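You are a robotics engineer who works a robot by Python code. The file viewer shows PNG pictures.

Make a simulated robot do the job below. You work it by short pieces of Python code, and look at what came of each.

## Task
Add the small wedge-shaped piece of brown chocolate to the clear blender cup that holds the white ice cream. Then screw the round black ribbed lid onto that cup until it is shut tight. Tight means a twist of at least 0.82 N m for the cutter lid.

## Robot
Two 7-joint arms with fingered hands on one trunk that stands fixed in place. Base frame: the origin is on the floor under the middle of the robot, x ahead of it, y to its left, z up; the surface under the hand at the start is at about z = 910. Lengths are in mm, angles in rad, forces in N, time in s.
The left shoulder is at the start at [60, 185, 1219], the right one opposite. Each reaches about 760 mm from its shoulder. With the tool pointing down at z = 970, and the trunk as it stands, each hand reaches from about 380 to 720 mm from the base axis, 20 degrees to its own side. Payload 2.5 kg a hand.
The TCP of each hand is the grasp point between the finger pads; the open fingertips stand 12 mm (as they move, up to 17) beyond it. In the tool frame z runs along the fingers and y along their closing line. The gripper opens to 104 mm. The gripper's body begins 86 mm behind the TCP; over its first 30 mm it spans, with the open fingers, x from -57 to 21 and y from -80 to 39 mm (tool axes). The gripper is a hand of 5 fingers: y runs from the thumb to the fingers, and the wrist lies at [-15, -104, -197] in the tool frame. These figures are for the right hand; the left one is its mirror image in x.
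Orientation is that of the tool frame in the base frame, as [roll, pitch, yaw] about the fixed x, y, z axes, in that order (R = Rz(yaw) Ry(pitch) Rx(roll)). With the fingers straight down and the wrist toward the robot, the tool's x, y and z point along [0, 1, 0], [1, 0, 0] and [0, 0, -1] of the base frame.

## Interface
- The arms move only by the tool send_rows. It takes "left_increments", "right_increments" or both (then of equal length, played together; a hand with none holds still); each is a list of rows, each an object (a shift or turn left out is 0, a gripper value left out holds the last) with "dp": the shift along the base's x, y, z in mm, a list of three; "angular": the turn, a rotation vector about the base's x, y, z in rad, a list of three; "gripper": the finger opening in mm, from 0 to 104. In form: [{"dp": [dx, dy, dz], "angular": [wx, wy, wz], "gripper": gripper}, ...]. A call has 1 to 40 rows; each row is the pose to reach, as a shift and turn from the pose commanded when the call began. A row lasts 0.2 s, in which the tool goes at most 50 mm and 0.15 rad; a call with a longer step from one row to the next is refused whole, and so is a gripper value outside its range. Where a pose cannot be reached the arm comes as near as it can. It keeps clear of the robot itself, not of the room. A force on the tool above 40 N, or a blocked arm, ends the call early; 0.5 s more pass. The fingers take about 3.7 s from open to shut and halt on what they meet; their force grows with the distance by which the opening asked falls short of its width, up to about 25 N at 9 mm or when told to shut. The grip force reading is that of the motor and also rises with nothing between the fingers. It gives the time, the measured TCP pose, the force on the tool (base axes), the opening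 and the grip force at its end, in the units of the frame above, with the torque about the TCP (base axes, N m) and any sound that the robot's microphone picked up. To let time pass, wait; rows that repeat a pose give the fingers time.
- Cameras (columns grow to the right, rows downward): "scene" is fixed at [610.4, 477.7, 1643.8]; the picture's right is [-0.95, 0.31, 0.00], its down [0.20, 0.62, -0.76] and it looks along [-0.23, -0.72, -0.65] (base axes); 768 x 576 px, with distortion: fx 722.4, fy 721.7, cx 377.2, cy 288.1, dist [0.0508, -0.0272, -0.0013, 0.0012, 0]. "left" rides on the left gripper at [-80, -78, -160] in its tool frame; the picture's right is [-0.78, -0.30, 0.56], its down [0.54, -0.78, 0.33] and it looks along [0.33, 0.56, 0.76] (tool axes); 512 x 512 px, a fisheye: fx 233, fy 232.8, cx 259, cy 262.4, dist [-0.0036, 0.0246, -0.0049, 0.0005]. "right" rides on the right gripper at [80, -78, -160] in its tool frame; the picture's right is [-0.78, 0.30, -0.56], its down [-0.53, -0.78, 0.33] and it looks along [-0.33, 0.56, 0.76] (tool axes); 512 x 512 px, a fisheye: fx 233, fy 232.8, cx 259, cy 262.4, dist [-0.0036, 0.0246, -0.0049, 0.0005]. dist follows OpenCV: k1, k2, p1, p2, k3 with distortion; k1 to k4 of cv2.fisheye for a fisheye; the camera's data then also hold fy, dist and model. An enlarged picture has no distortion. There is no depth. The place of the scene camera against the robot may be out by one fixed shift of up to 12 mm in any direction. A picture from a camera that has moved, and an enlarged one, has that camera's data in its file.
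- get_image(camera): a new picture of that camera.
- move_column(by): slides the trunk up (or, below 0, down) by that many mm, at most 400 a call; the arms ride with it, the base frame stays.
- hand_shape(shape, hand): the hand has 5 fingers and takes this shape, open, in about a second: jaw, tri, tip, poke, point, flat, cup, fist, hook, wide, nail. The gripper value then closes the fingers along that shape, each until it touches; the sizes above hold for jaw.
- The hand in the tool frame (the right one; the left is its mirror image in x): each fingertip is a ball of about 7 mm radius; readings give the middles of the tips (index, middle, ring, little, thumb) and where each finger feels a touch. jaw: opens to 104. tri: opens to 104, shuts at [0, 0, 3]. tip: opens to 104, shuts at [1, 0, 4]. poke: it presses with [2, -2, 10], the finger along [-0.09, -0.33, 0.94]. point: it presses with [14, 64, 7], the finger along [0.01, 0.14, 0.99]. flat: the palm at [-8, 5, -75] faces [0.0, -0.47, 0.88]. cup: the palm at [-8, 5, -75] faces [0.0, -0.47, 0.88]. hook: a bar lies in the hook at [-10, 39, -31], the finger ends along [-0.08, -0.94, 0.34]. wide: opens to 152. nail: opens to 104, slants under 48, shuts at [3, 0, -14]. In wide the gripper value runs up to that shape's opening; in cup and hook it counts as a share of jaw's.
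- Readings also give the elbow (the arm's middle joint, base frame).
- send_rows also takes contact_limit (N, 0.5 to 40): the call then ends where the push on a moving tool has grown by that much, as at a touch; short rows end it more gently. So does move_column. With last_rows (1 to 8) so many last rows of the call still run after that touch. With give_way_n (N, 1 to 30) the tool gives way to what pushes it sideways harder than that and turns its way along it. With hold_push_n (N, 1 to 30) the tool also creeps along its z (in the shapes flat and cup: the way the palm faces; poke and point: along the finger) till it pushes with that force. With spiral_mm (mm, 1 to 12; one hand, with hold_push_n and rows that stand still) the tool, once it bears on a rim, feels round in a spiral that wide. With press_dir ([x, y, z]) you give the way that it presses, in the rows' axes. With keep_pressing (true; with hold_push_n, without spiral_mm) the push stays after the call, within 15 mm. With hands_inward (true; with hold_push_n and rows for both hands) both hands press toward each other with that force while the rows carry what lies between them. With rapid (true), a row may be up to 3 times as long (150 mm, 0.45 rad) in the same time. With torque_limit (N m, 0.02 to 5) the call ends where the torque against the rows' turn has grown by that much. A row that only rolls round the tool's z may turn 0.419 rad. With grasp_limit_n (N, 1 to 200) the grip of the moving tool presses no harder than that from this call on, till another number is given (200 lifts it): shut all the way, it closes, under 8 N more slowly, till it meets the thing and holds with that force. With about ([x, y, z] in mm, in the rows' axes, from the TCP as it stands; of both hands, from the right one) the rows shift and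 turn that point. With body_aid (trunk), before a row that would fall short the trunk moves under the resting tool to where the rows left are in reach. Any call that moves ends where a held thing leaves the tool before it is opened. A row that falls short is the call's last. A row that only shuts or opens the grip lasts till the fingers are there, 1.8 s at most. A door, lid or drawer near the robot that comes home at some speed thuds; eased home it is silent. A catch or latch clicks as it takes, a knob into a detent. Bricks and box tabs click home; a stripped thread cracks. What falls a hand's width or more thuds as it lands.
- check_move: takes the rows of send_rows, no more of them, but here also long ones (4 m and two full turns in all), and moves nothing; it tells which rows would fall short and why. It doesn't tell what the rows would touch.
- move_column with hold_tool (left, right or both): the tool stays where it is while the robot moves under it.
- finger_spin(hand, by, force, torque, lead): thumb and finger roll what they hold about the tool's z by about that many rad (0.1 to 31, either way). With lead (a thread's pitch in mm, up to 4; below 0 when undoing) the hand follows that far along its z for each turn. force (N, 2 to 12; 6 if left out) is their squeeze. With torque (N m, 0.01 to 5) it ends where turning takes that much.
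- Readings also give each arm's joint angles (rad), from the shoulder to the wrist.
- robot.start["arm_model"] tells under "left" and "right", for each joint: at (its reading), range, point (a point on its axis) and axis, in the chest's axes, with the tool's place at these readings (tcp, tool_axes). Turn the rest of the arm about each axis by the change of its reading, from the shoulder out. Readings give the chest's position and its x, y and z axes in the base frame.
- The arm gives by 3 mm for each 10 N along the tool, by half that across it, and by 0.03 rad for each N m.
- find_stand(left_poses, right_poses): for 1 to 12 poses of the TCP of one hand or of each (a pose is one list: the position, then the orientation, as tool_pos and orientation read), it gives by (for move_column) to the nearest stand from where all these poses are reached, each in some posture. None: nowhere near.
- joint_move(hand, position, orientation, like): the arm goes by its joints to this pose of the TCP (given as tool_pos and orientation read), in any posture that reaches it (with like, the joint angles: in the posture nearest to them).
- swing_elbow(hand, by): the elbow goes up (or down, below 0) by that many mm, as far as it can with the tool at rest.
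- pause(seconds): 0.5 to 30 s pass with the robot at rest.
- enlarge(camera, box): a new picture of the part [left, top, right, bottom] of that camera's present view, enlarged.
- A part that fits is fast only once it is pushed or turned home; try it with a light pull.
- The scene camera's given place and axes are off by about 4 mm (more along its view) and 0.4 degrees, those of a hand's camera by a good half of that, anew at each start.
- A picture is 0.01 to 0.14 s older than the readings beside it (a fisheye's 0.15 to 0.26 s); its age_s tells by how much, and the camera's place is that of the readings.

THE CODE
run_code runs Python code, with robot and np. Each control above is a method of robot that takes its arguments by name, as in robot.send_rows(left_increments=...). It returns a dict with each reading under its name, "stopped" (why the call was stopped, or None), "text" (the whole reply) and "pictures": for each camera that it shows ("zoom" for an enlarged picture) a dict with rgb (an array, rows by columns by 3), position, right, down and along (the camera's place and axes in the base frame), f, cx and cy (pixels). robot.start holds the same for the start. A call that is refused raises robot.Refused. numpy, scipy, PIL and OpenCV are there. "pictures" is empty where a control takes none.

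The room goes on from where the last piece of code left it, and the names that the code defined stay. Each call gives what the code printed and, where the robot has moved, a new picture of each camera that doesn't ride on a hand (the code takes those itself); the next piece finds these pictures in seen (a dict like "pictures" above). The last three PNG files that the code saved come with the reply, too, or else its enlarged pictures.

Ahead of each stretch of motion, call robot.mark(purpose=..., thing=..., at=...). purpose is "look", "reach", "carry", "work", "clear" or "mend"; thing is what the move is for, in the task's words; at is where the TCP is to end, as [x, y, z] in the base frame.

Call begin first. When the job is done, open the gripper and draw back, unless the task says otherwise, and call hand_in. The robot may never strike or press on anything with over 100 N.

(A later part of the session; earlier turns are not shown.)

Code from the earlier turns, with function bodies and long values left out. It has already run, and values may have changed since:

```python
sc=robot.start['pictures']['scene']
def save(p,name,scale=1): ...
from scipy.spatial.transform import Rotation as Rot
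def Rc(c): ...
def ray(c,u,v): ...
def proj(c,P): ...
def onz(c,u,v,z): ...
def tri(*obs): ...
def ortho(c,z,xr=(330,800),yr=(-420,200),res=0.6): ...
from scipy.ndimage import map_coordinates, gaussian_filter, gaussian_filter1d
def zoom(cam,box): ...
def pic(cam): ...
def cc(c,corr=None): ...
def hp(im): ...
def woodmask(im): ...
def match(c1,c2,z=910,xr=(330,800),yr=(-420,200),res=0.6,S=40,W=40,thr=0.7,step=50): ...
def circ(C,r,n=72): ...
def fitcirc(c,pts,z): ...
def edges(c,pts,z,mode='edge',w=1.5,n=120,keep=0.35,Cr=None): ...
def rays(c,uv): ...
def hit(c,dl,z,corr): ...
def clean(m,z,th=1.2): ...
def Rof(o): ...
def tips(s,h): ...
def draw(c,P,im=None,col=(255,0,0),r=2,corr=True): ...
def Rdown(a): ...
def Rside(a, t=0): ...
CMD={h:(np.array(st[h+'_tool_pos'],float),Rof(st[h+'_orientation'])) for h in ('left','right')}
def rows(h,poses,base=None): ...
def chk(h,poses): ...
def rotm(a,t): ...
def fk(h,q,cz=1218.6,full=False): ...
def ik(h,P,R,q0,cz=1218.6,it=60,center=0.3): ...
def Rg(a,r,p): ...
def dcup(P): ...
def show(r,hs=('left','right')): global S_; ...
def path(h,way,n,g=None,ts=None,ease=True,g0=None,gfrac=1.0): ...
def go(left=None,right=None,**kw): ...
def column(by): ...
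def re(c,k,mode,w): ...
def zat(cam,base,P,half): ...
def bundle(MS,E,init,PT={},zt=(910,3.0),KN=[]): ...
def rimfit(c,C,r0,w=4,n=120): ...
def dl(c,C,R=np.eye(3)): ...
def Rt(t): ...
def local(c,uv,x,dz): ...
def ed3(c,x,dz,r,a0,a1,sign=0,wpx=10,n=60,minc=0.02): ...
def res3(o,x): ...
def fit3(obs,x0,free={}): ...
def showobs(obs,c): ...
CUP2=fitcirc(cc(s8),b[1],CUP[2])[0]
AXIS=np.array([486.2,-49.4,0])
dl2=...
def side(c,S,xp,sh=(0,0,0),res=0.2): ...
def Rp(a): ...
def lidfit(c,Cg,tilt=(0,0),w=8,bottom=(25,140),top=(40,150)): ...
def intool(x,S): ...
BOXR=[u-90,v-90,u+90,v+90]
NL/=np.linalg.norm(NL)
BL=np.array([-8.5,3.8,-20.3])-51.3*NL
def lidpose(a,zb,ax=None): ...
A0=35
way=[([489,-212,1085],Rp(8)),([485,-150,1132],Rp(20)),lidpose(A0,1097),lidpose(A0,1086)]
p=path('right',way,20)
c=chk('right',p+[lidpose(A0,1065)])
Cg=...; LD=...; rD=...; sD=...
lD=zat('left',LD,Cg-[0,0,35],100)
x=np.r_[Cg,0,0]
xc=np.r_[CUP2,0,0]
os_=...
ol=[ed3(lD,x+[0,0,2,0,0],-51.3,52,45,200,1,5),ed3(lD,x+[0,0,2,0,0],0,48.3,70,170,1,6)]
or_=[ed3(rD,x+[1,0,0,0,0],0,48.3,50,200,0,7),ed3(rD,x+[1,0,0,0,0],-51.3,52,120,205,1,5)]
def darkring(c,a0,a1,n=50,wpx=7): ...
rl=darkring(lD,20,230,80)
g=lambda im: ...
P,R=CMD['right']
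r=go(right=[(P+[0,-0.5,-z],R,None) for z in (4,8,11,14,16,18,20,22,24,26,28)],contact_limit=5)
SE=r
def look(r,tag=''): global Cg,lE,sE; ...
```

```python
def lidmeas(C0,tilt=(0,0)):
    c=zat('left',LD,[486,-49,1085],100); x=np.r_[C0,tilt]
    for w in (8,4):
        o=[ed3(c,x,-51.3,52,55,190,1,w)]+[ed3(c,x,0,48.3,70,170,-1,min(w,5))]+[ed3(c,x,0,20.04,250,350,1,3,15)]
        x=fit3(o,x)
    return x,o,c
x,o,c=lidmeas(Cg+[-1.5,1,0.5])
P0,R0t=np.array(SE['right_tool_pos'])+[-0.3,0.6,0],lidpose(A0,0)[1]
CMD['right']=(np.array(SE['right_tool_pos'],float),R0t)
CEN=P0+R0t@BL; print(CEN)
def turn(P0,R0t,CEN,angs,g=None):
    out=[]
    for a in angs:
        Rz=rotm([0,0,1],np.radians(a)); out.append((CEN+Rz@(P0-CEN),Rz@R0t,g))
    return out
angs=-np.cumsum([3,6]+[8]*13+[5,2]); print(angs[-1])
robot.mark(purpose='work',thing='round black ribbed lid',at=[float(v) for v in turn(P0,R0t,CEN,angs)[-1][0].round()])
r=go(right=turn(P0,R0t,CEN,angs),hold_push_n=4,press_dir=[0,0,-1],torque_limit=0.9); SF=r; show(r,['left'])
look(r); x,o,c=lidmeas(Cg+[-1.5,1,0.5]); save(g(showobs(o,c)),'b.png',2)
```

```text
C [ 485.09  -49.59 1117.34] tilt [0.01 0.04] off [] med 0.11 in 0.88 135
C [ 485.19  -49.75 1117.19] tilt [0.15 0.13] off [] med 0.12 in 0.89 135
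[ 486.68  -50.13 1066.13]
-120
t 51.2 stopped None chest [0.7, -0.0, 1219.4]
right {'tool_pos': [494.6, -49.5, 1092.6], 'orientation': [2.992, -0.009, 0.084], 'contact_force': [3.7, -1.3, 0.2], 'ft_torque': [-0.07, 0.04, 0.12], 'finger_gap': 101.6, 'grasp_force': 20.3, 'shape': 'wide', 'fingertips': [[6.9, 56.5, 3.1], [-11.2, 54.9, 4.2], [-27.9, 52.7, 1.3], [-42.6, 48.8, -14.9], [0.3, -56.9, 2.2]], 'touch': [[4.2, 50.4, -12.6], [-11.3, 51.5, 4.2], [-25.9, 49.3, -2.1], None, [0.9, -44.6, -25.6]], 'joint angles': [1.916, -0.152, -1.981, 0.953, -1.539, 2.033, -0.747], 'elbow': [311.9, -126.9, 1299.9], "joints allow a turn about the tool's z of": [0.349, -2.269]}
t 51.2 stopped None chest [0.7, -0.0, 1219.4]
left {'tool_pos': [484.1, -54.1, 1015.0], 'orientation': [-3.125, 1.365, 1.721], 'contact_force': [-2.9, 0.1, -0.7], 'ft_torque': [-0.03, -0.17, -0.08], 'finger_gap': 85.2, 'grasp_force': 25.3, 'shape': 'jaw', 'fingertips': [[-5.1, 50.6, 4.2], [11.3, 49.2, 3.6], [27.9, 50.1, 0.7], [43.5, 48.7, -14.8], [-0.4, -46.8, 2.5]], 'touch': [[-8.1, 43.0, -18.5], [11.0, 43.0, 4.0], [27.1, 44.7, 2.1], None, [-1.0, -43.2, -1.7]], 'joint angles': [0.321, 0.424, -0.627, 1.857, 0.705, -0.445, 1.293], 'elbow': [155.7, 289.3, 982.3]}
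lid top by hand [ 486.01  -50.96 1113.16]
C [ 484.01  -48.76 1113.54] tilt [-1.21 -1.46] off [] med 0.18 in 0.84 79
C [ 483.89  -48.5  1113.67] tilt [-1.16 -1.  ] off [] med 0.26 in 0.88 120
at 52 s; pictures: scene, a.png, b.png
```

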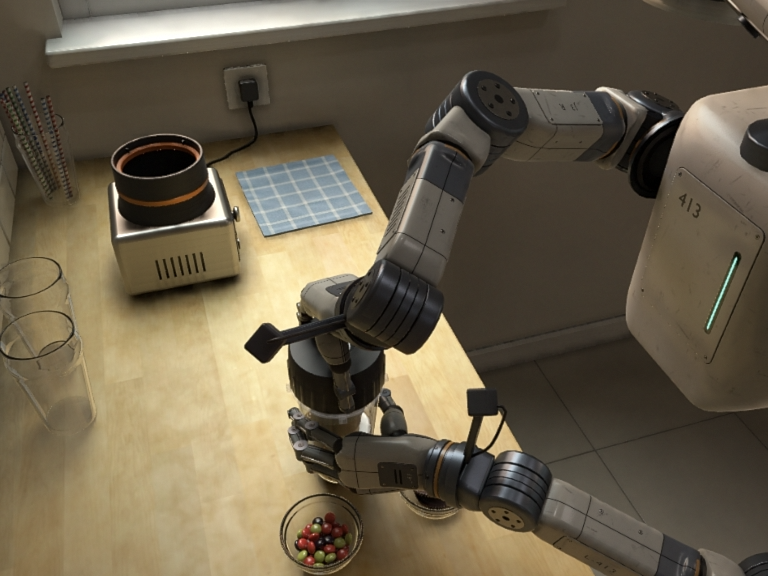

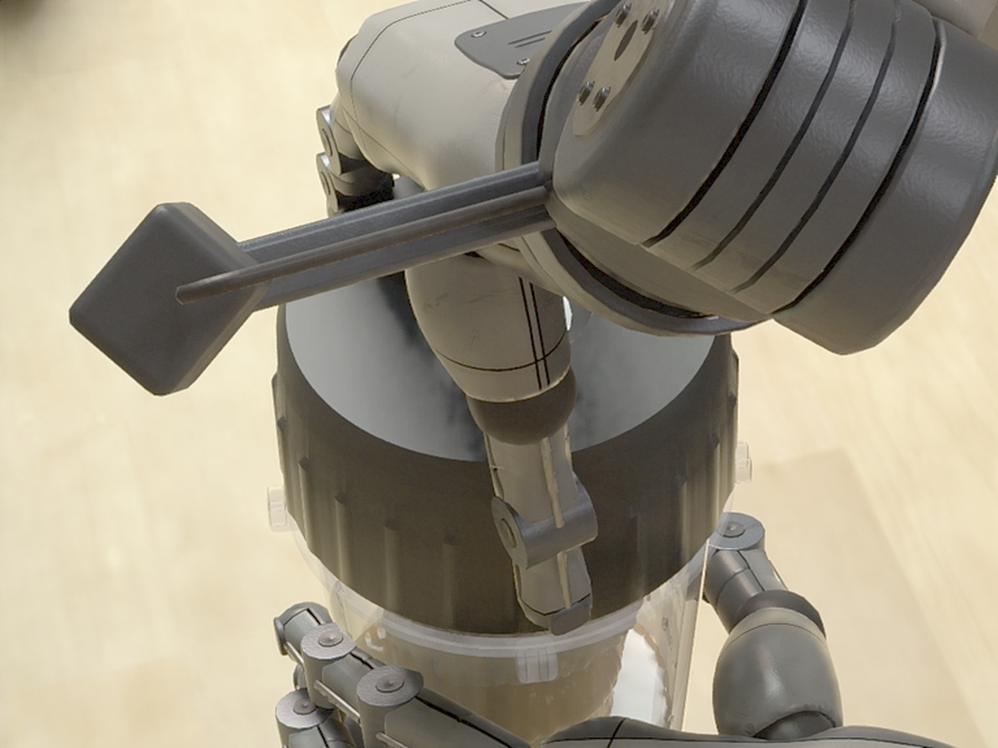

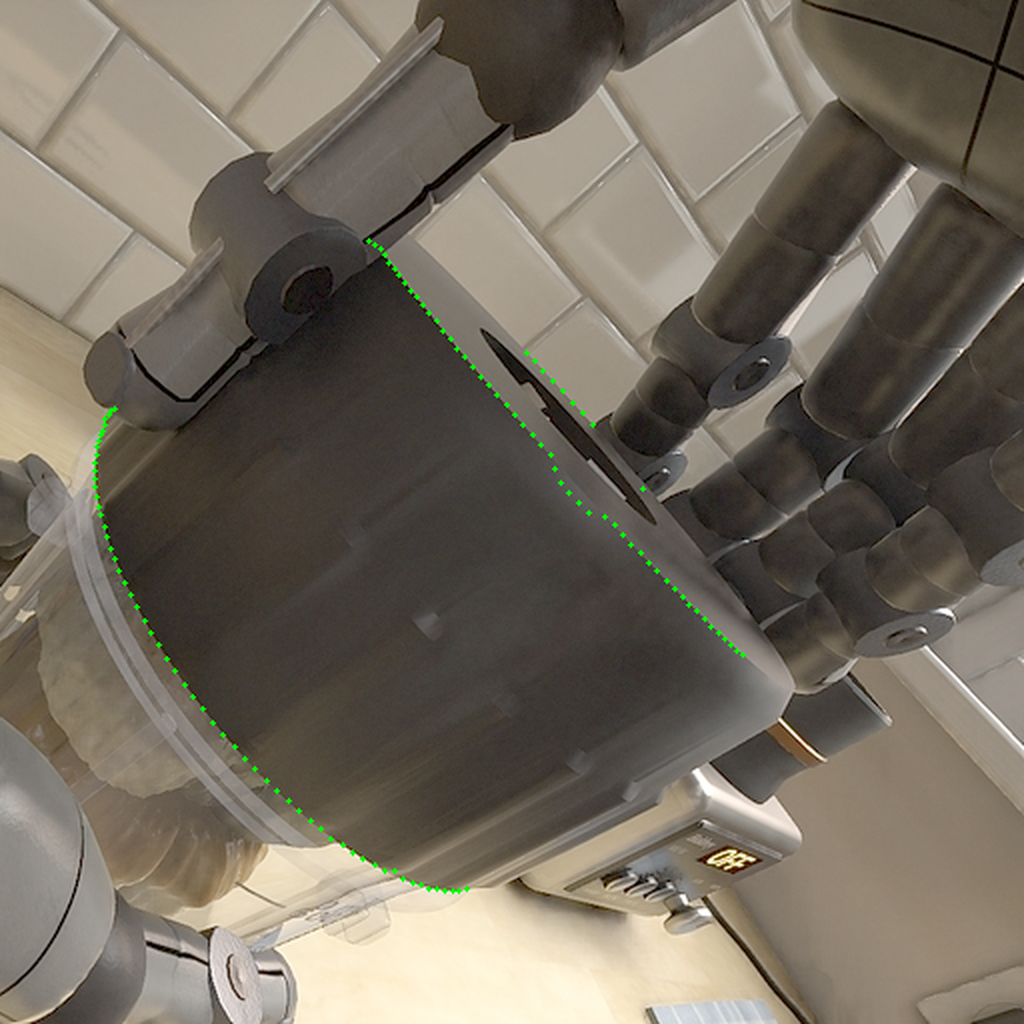

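```python
AXIS=np.array([486.7,-50.1,0])
def heading(R): return np.degrees(np.arctan2(R[1,1],R[0,1]))
def rewind(a1,zb):
    P,R=CMD['right']; a0=heading(R); n=int(np.ceil((a1-a0-9)/8))
    aa=a0+np.cumsum([0,3]+[(a1-a0-9)/n]*n+[4,2])
    p=[(P,R,120)]+[(*lidpose(a,zb),120) for a in aa[1:]]; p[-1]=(*p[-1][:2],114); print(aa.round())
    return p
# commanded orientation is the last row's; position as measured
CMD['right']=(np.array(SF['right_tool_pos'])+[-0.55,0.2,0],turn(P0,R0t,CEN,angs)[-1][1])
p=rewind(35,1060)
r=go(right=p); print(p[-1][0],Rot.from_matrix(p[-1][1]).as_euler('xyz'))
x,o,c=lidmeas(np.array([485,-49.5,1113.5]))
sG=zoom('scene',[230,280,440,438]); save(g(sG['rgb']),'c.png',1.3)
if not r['stopped'] and np.linalg.norm(np.array(r['right_tool_pos'])-p[-1][0])<3:
    CMD['right']=((np.array(r['right_tool_pos'])+CMD['right'][0])/2,CMD['right'][1])
    r=go(right=[(*p[-1][:2],gg) for gg in (104,87)],grasp_limit_n=200)
    aa=35-np.cumsum([3,6]+[7.3]*13+[4,2])
    r=go(right=[(*lidpose(a,1060),None) for a in aa],hold_push_n=4,press_dir=[0,0,-1],torque_limit=0.7); SG=r; show(r,['left'])
look(r); x,o,c=lidmeas(Cg+[-1.5,1,0.5]); save(g(showobs(o,c)),'b.png',2)
```

```text
[-85. -82. -74. -66. -58. -50. -42. -34. -27. -19. -11.  -3.   5.  13.  21.  29.  33.  35.]
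t 60.6 stopped None chest [0.6, -0.3, 1219.3]
right {'tool_pos': [481.0, -44.1, 1088.5], 'orientation': [2.999, -0.013, 2.183], 'contact_force': [-2.8, -1.4, 1.0], 'ft_torque': [-0.04, 0.09, -0.03], 'finger_gap': 117.2, 'grasp_force': 9.0, 'shape': 'wide', 'fingertips': [[6.4, 62.1, 0.7], [-10.9, 63.9, 0.4], [-27.3, 65.3, -1.6], [-42.9, 62.4, -22.3], [-0.2, -58.3, -0.2]], 'touch': [None, None, None, None, [-2.8, -53.3, 2.7]], 'joint angles': [2.035, 0.745, -1.951, 1.944, -1.785, 0.744, -2.377], 'elbow': [251.5, -355.3, 1304.5], "joints allow a turn about the tool's z of": [3.316, -0.175]}
[ 480.92  -43.47 1090.77] [ 3.   -0.01  2.18]
C [ 486.47  -48.35 1113.24] tilt [-0.01  0.24] off [] med 0.18 in 0.9 135
C [ 486.4   -48.43 1113.23] tilt [-0.    0.26] off [] med 0.2 in 0.91 135
t 62.5 stopped None chest [0.3, -0.2, 1219.3]
right {'tool_pos': [481.0, -42.1, 1091.5], 'orientation': [3.003, -0.012, 2.182], 'contact_force': [-1.6, 1.0, 3.5], 'ft_torque': [-0.04, 0.15, 0.07], 'finger_gap': 91.7, 'grasp_force': 17.4, 'shape': 'wide', 'fingertips': [[7.2, 55.4, 3.7], [-11.7, 55.0, 3.6], [-26.9, 53.2, 0.5], [-43.1, 50.5, -16.1], [0.0, -56.3, 1.9]], 'touch': [[6.0, 48.3, -14.8], [-10.9, 49.6, 3.5], [-26.5, 48.4, -1.8], None, [1.4, -46.2, -23.8]], 'joint angles': [2.04, 0.742, -1.948, 1.943, -1.773, 0.75, -2.382], 'elbow': [253.0, -352.2, 1306.3], "joints allow a turn about the tool's z of": [3.142, -0.175]}
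t 64.9 stopped stopped in row 9 (right hand): the torque grew by the amount asked; the commanded pose is now the measured one chest [0.5, -0.3, 1219.2]
right {'tool_pos': [489.6, -41.0, 1089.7], 'orientation': [3.002, -0.011, 1.31], 'contact_force': [-1.0, -1.6, 1.6], 'ft_torque': [0.04, 0.03, 0.48], 'finger_gap': 100.0, 'grasp_force': 16.3, 'shape': 'wide', 'fingertips': [[7.7, 55.1, 3.5], [-11.1, 56.1, 4.0], [-28.9, 54.1, 0.5], [-42.2, 49.5, -14.7], [1.4, -57.7, 1.7]], 'touch': [[4.7, 49.8, -14.3], [-10.2, 51.2, 3.9], [-25.6, 50.2, -2.6], None, [2.5, -44.0, -26.2]], 'joint angles': [2.059, 0.377, -1.92, 1.89, -1.972, 1.417, -1.321], 'elbow': [292.0, -265.6, 1333.1], "joints allow a turn about the tool's z of": [1.92, -1.222]}
{'stopped in row 9 (right hand)': 'the torque grew by the amount asked; the commanded pose is now the measured one'}
t 64.9 stopped stopped in row 9 (right hand): the torque grew by the amount asked; the commanded pose is now the measured one chest [0.5, -0.3, 1219.2]
left {'tool_pos': [484.3, -54.4, 1014.4], 'orientation': [-3.092, 1.365, 1.721], 'contact_force': [1.9, 2.1, -0.4], 'ft_torque': [-0.04, -0.01, -0.54], 'finger_gap': 83.9, 'grasp_force': 25.6, 'shape': 'jaw', 'fingertips': [[-5.5, 51.9, 4.3], [11.5, 50.0, 4.1], [28.1, 49.5, 0.0], [43.5, 48.7, -14.8], [0.2, -45.6, 3.4]], 'touch': [[-8.1, 43.6, -19.7], [10.6, 45.2, 4.1], [26.9, 44.4, 0.7], None, [0.2, -41.9, -2.1]], 'joint angles': [0.363, 0.461, -0.665, 1.838, 0.785, -0.424, 1.271], 'elbow': [164.4, 294.2, 992.6]}
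{'stopped in row 9 (right hand)': 'the torque grew by the amount asked; the commanded pose is now the measured one'}
lid top by hand [ 488.26  -49.67 1110.24]
C [ 485.42  -47.67 1111.71] tilt [-0.3  0.2] off [] med 0.27 in 0.81 112
C [ 485.42  -47.55 1111.78] tilt [-0.36  0.14] off [] med 0.19 in 0.88 120
at 66 s; pictures: scene, c.png, a.png, b.png
```

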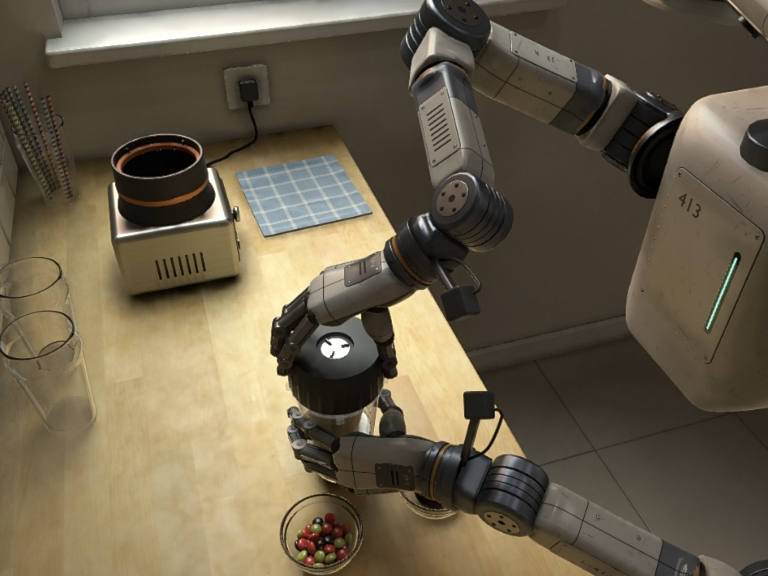

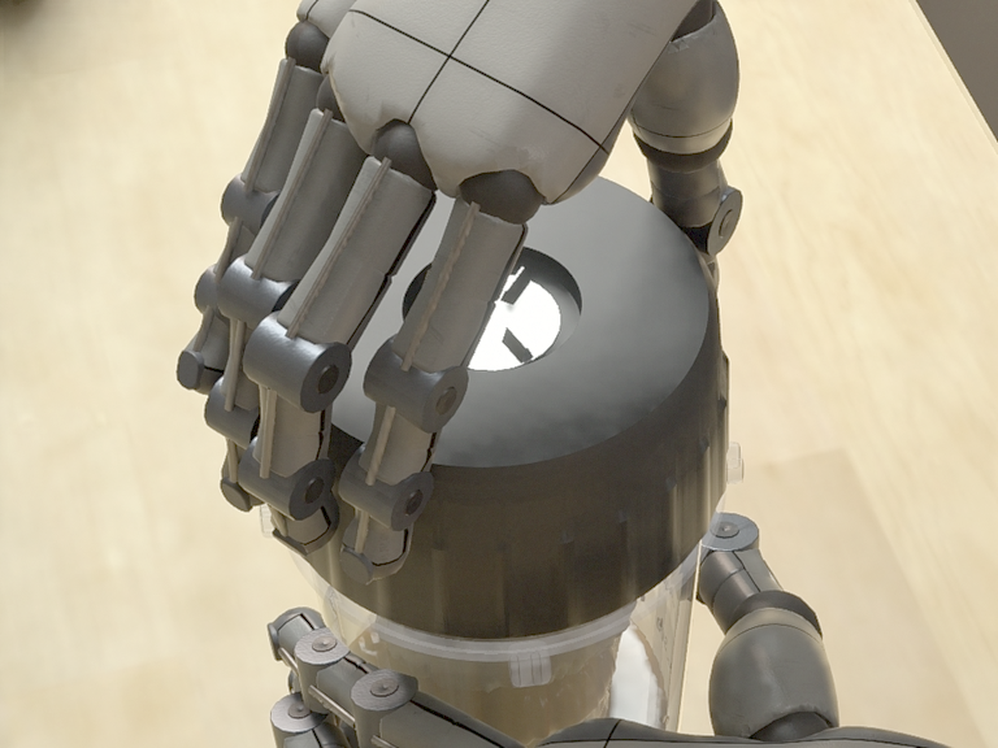

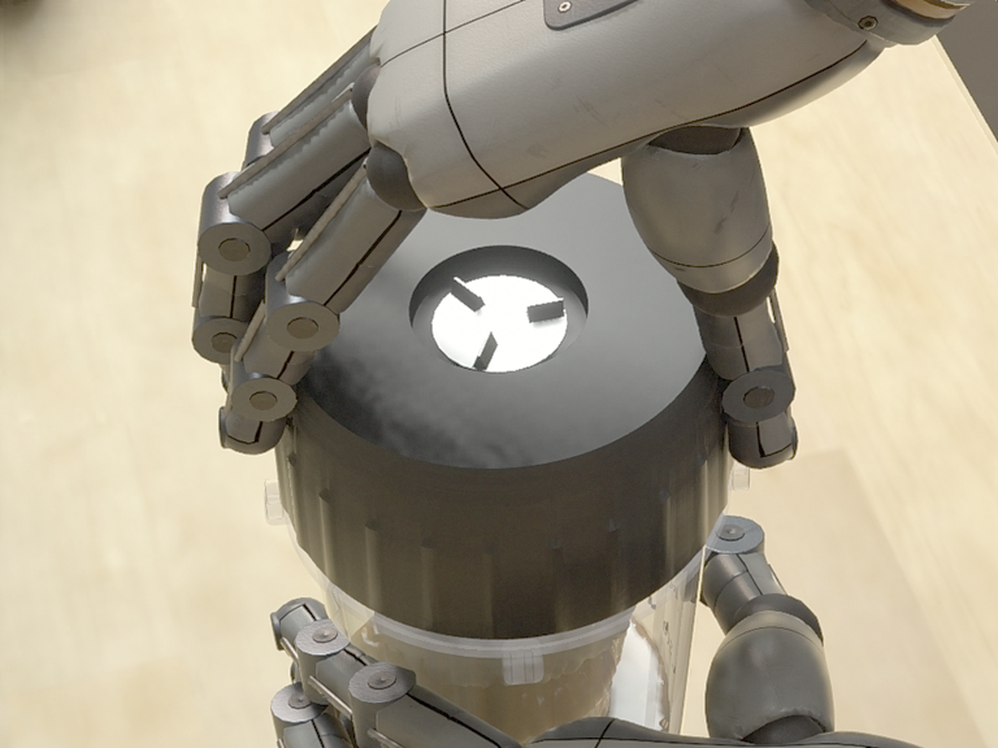

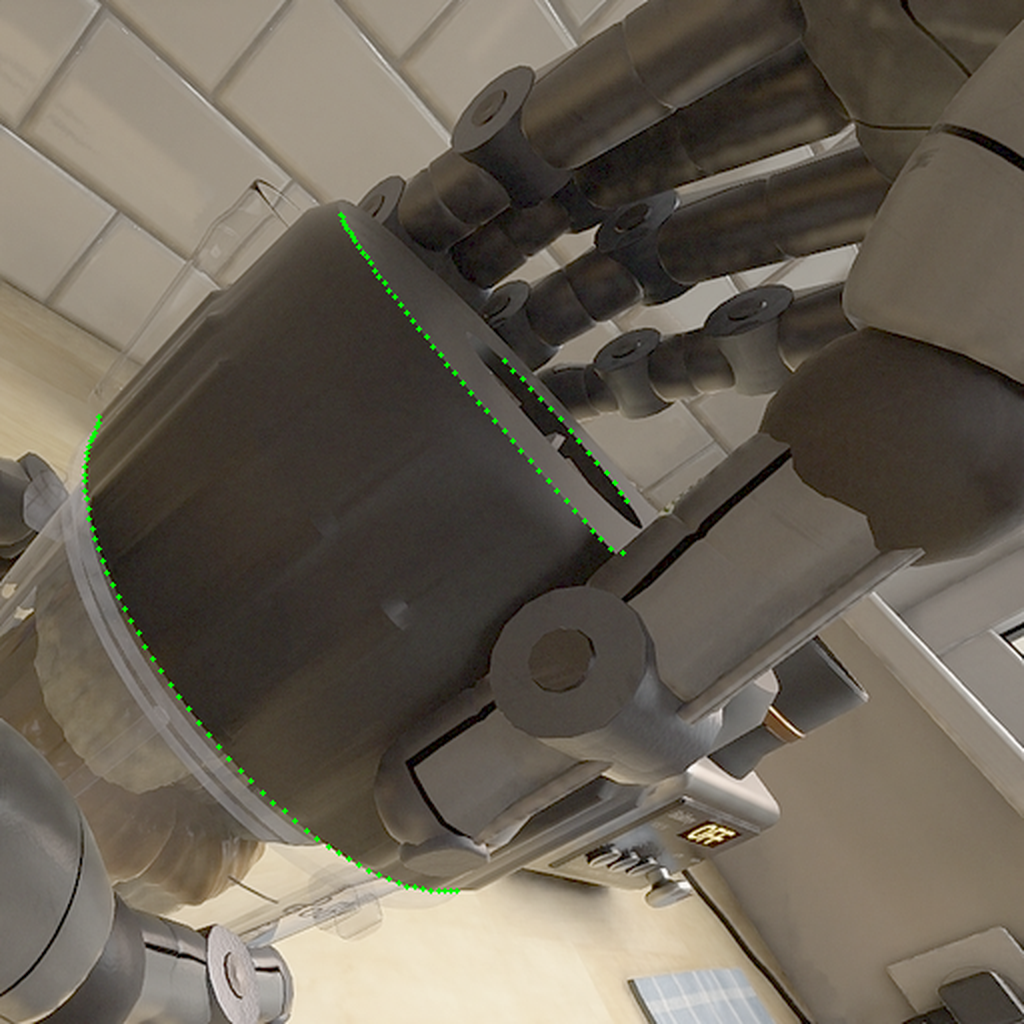

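```python
P,R=CMD['right']; CEN=P+R@BL; print(CEN,heading(R)); s_prev=sE
r=go(right=[(P,R,80)]+turn(P,R,CEN,-1.5*np.arange(1,25),80),torque_limit=0.6); SH=r; show(r,['left']); print(heading(Rof(r['right_orientation'])))
look(r); x,o,c=lidmeas(np.array([485.4,-47.6,1111.5])); save(g(showobs(o,c)),'b.png',2)
```

```text
[ 488.2   -49.71 1058.94] -15.03108169463666
t 71.4 stopped stopped in row 6 (right hand): the torque grew by the amount asked; the commanded pose is now the measured one chest [0.7, -0.2, 1219.2]
right {'tool_pos': [489.1, -39.3, 1091.6], 'orientation': [3.001, -0.012, 1.248], 'contact_force': [-2.4, -2.1, 0.9], 'ft_torque': [-0.01, 0.02, 0.78], 'finger_gap': 92.0, 'grasp_force': 24.9, 'shape': 'wide', 'fingertips': [[6.1, 54.7, 3.6], [-11.5, 54.8, 4.6], [-28.1, 52.7, 0.3], [-42.2, 49.5, -14.7], [0.6, -56.6, 2.2]], 'touch': [[5.4, 48.3, -13.3], [-11.7, 49.9, 4.3], [-26.9, 48.9, -3.1], None, [2.4, -44.3, -26.1]], 'joint angles': [2.058, 0.347, -1.918, 1.866, -1.955, 1.459, -1.272], 'elbow': [293.3, -258.0, 1337.7], "joints allow a turn about the tool's z of": [1.92, -1.222]}
{'stopped in row 6 (right hand)': 'the torque grew by the amount asked; the commanded pose is now the measured one'}
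t 71.4 stopped stopped in row 6 (right hand): the torque grew by the amount asked; the commanded pose is now the measured one chest [0.7, -0.2, 1219.2]
left {'tool_pos': [482.4, -54.4, 1014.3], 'orientation': [-3.104, 1.366, 1.676], 'contact_force': [2.3, 1.9, 0.4], 'ft_torque': [-0.04, -0.06, -0.8], 'finger_gap': 82.3, 'grasp_force': 24.6, 'shape': 'jaw', 'fingertips': [[-5.5, 51.9, 4.3], [11.5, 50.0, 4.1], [28.4, 49.9, -0.6], [43.5, 48.7, -14.8], [0.2, -45.6, 3.4]], 'touch': [[-7.5, 45.8, -19.9], [11.2, 45.8, 3.3], [26.7, 45.3, 0.5], None, [-0.7, -40.4, -2.0]], 'joint angles': [0.408, 0.503, -0.716, 1.82, 0.876, -0.386, 1.23], 'elbow': [168.8, 305.6, 1002.1]}
{'stopped in row 6 (right hand)': 'the torque grew by the amount asked; the commanded pose is now the measured one'}
-18.592171102145706
lid top by hand [ 487.2   -47.89 1112.13]
C [ 484.83  -48.97 1110.83] tilt [-0.05  0.23] off [] med 0.22 in 0.84 121
C [ 484.84  -48.97 1110.79] tilt [-0.    0.25] off [] med 0.23 in 0.88 119
at 72 s; pictures: scene, a.png, b.png
```

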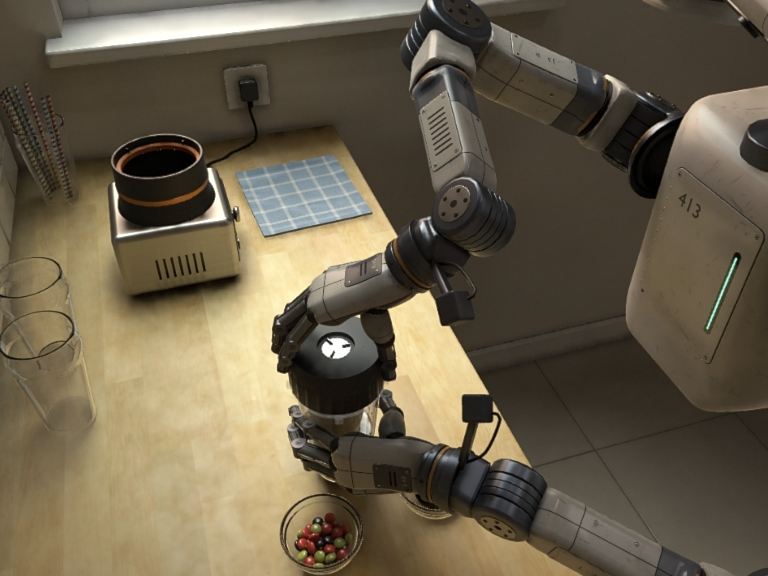

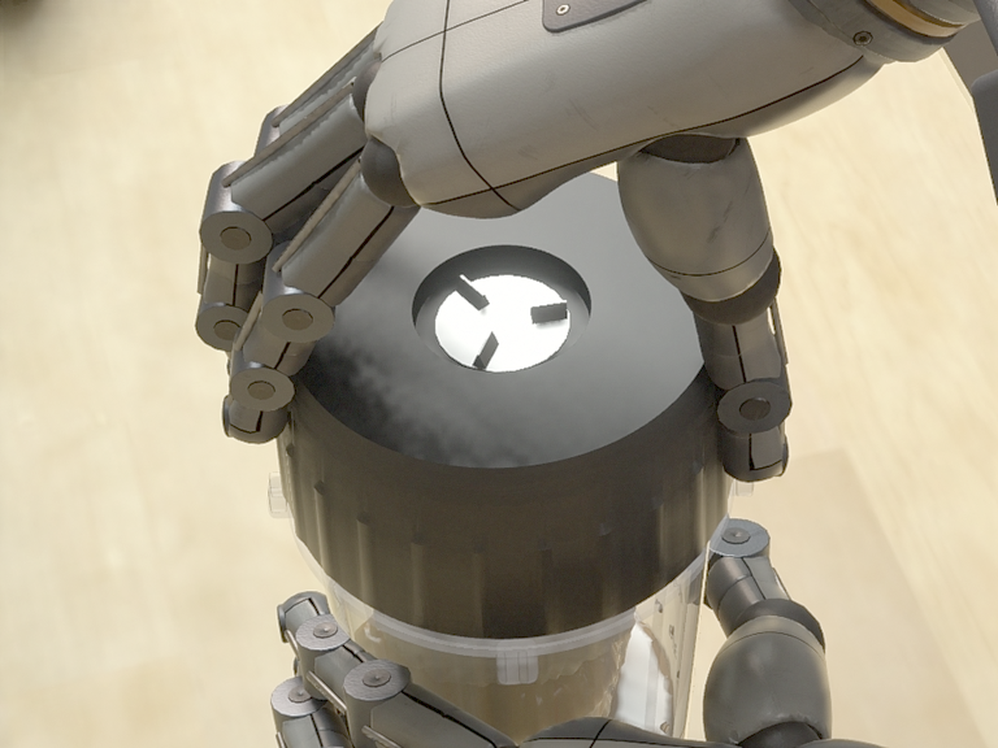

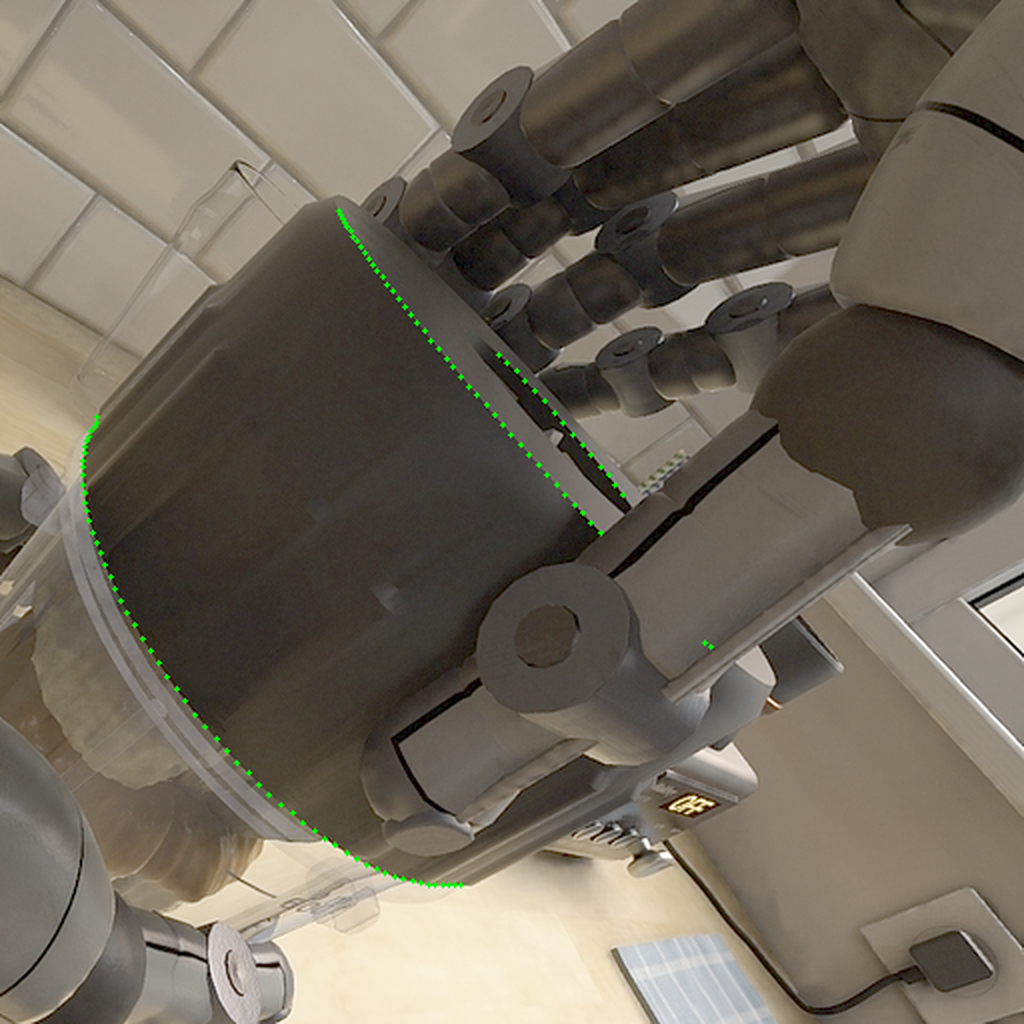

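```python
P,R=CMD['right']; CEN=P+R@BL; s_prev2=sE
r=go(right=turn(P,R,CEN,[-0.7,-1.4,-2.1,-2.8,-2.8,-2.8,-2.8]),torque_limit=0.5); SI=r; show(r,['left']); print(heading(Rof(r['right_orientation'])))
print([l for l in r['text'].split('\n') if not l.startswith(('left','right'))])
look(r); x,o,c=lidmeas(np.array([485,-48.6,1111])); save(g(c['rgb']),'b.png',2)
```

```text
t 77.7 stopped None chest [0.7, -0.1, 1219.3]
right {'tool_pos': [489.3, -39.9, 1090.8], 'orientation': [2.999, -0.013, 1.208], 'contact_force': [-2.4, -0.8, 0.6], 'mean force': [-1.8, -1.08, 0.84], 'ft_torque': [0.01, -0.09, 0.95], 'finger_gap': 92.1, 'grasp_force': 24.5, 'shape': 'wide', 'fingertips': [[6.8, 52.9, 4.5], [-11.2, 54.4, 4.1], [-28.3, 52.5, 2.0], [-42.2, 49.5, -14.7], [-1.6, -57.4, 1.9]], 'touch': [[5.2, 48.0, -13.3], [-11.0, 49.6, 4.1], [-25.8, 49.0, -3.6], None, [0.2, -45.4, -25.8]], 'joint angles': [2.056, 0.323, -1.918, 1.847, -1.944, 1.489, -1.243], 'elbow': [294.1, -255.2, 1333.5], "joints allow a turn about the tool's z of": [1.92, -1.222]}
t 77.7 stopped None chest [0.7, -0.1, 1219.3]
left {'tool_pos': [482.2, -54.6, 1014.4], 'orientation': [-3.089, 1.367, 1.689], 'contact_force': [2.0, 2.4, 0.3], 'mean force': [2.26, 1.99, 0.23], 'ft_torque': [-0.07, -0.05, -0.92], 'finger_gap': 83.9, 'grasp_force': 24.2, 'shape': 'jaw', 'fingertips': [[-4.9, 53.1, 4.3], [11.5, 50.0, 4.1], [28.4, 49.9, -0.6], [43.5, 48.7, -14.8], [0.2, -45.6, 3.4]], 'touch': [[-8.3, 44.8, -18.7], [11.2, 45.4, 3.3], [27.3, 44.9, 1.1], None, [-0.6, -41.3, -1.9]], 'joint angles': [0.41, 0.504, -0.717, 1.82, 0.881, -0.387, 1.23], 'elbow': [168.2, 302.8, 1003.5]}
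-20.89363039961979
['clock: 77.7', 'trunk travel left (down, up): [-614.0, 326.0]', 'chest position: [0.7, -0.1, 1219.3]', 'chest axes: [[1.0, 0.0, -0.0002], [0.0, 1.0, -0.0001], [0.0002, 0.0001, 1.0]]']
lid top by hand [ 487.01  -48.41 1111.32]
C [ 484.32  -51.02 1110.54] tilt [0.06 0.17] off [] med 0.13 in 0.9 68
C [ 484.63  -51.43 1110.11] tilt [0.25 0.59] off [] med 0.11 in 0.92 71
at 78 s; pictures: scene, a.png, b.png
```

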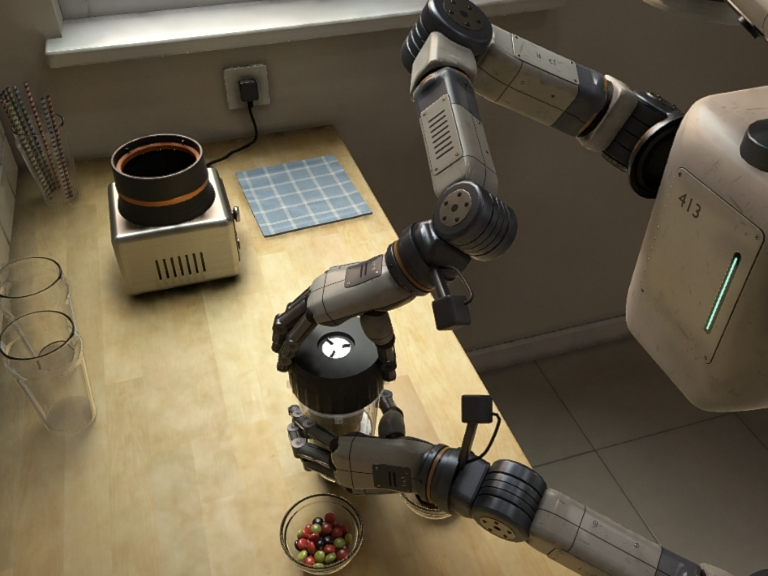

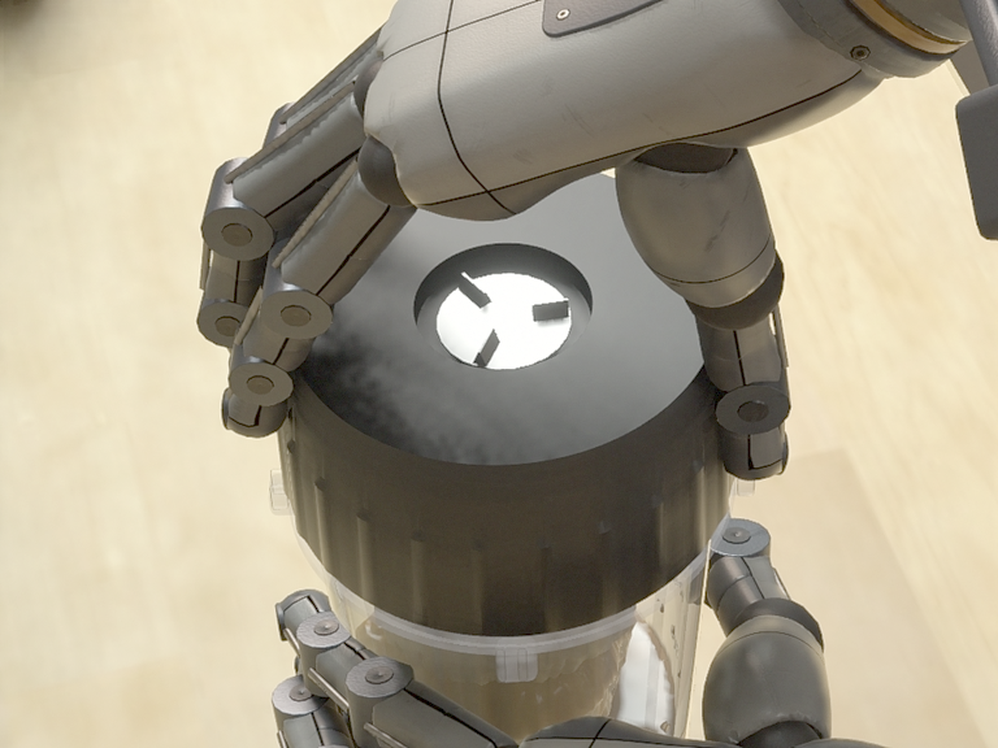

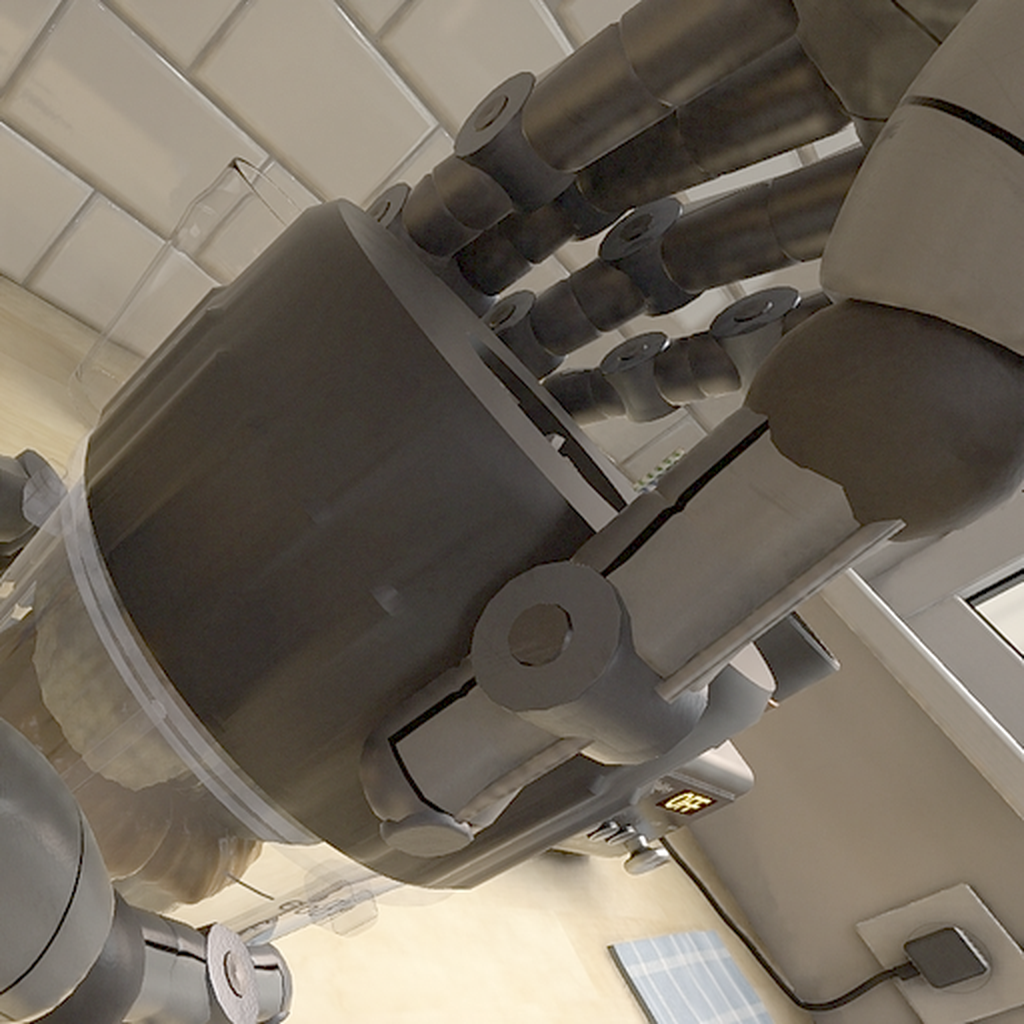

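```python
Pr,Rr=CMD['right']; Pl,Rl=CMD['left']
robot.mark(purpose='clear',thing='round black ribbed lid and clear blender cup',at=[460,-170,1220])
pr=[(Pr,Rr,128)]*2+path('right',[(Pr+[0,0,55],Rr),([460,-170,1220],Rp(-5))],15,g=128,ts=[0,0.3,1])
Pl2=Pl+2.5*Rl[:,1]
keep=CMD['left']; CMD['left']=(Pl2,Rl)
tail=path('left',[(Pl2-75*Rl[:,2],Rl),(Pl2-150*Rl[:,2]+[0,0,70],Rside(-78,25))],13,g=104,ts=[0,0.45,1]); CMD['left']=keep
pl=[(Pl,Rl,None)]*2+[(Pl,Rl,92),(Pl+1*Rl[:,1],Rl,104),(Pl2,Rl,104),(Pl2,Rl,104),(Pl2,Rl,104)]+tail
pr=[(Pr,Rr,128)]*2+path('right',[(Pr+[0,0,55],Rr),([460,-170,1220],Rp(-5))],len(pl)-2,g=128,ts=[0,0.3,1])
c=robot.check_move(left_increments=rows('left',pl),right_increments=rows('right',pr)); print(c['text'])
if 'every row is in reach' in c['text']:
    r=go(right=pr[:1])
    r=go(left=[(Pl,Rl,104)])
    if r['left_finger_gap']>95 and r['right_finger_gap']>118:
        pl=[(Pl2,Rl,104)]+tail
        r=go(left=pl,right=path('right',[(Pr+[0,0,55],Rr),([460,-170,1220],Rp(-5))],len(pl),g=128,ts=[0,0.3,1]))
sZ=zoom('scene',[215,300,475,495]); LZ=pic('left'); RZ=pic('right')
lZ=zat('left',LZ,[486,-49,1040],60); rZ=zat('right',RZ,[486,-49,1050],70)
XZ,o=lidfit(sZ,np.array([486,-49,1111.]))
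save(sZ,'a.png',1.5); save(g(np.hstack([lZ['rgb'],rZ['rgb']])),'b.png',1.5); save(np.hstack([sc['rgb'],pic('scene')['rgb']]),'c.png')
```

```text
every row is in reach
left fingertips at the last pose, as now bent (base frame): [[518.0, 94.0, 1117.0], [514.0, 100.0, 1102.0], [512.0, 110.0, 1089.0], [507.0, 130.0, 1081.0], [420.0, 81.0, 1115.0]]
right fingertips at the last pose, as now bent (base frame): [[513.0, -170.0, 1223.0], [512.0, -187.0, 1223.0], [509.0, -204.0, 1225.0], [501.0, -218.0, 1241.0], [404.0, -165.0, 1209.0]]
t 80.0 stopped None chest [0.7, -0.2, 1219.3]
right {'tool_pos': [489.6, -40.1, 1090.5], 'orientation': [2.998, -0.011, 1.179], 'contact_force': [0.1, 0.3, -0.3], 'mean force': [-0.45, -0.49, 0.43], 'ft_torque': [0.01, -0.02, 0.02], 'finger_gap': 128.6, 'grasp_force': 0.1, 'shape': 'wide', 'fingertips': [[6.2, 70.6, -5.0], [-11.1, 71.0, -3.3], [-28.6, 69.7, -7.0], [-43.2, 67.7, -26.9], [-0.6, -70.9, -5.0]], 'joint angles': [2.054, 0.311, -1.918, 1.831, -1.934, 1.506, -1.225], 'elbow': [295.3, -248.9, 1337.6], "joints allow a turn about the tool's z of": [1.92, -1.222]}
t 81.5 stopped None chest [0.6, -0.2, 1219.3]
left {'tool_pos': [483.0, -54.8, 1014.1], 'orientation': [-3.094, 1.366, 1.707], 'contact_force': [-0.5, 0.6, 0.1], 'mean force': [0.38, 0.06, -0.62], 'ft_torque': [0.01, 0.01, 0.04], 'finger_gap': 95.6, 'grasp_force': 0.0, 'shape': 'jaw', 'fingertips': [[-6.1, 59.0, 1.1], [11.0, 58.6, 3.9], [28.2, 58.7, 0.3], [41.5, 54.3, -17.3], [-0.5, -61.2, 0.4]], 'joint angles': [0.377, 0.475, -0.682, 1.833, 0.817, -0.41, 1.257], 'elbow': [166.9, 296.1, 996.1], "joints allow a turn about the tool's z of": [2.094, -2.967]}
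t 84.8 stopped None chest [0.5, -0.3, 1219.6]
left {'tool_pos': [464.0, 90.4, 1116.3], 'orientation': [-3.09, 1.137, 1.783], 'contact_force': [0.6, 0.3, -0.3], 'ft_torque': [-0.04, 0.02, -0.03], 'finger_gap': 95.6, 'grasp_force': 0.1, 'shape': 'jaw', 'fingertips': [[-6.1, 59.0, 1.1], [11.0, 58.6, 3.9], [28.2, 58.7, 0.3], [41.7, 56.3, -17.6], [-0.5, -61.2, 0.4]], 'joint angles': [0.532, 1.075, -0.473, 2.162, 1.175, -0.681, 1.415], 'elbow': [142.0, 419.2, 1111.4], "joints allow a turn about the tool's z of": [0.349, -2.269]}
right {'tool_pos': [459.0, -170.7, 1218.7], 'orientation': [3.001, -0.005, 1.464], 'contact_force': [0.4, -0.9, -1.0], 'ft_torque': [0.04, 0.01, -0.01], 'finger_gap': 128.7, 'grasp_force': 0.1, 'shape': 'wide', 'fingertips': [[6.2, 70.6, -5.0], [-11.1, 71.0, -3.3], [-28.6, 69.7, -7.0], [-43.2, 67.7, -26.9], [0.1, -71.1, -4.8]], 'joint angles': [2.318, 0.92, -1.758, 1.986, -1.716, 1.447, -1.976], 'elbow': [193.6, -389.0, 1337.1], "joints allow a turn about the tool's z of": [2.094, -0.698]}
C [ 483.74  -50.41 1112.46] tilt [ 0.26 -0.05] off [] med 0.19 in 0.86 160
C [ 483.62  -50.43 1112.6 ] tilt [0.19 0.06] off [] med 0.14 in 1.0 209
at 86 s; pictures: scene, a.png, b.png, c.png
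```

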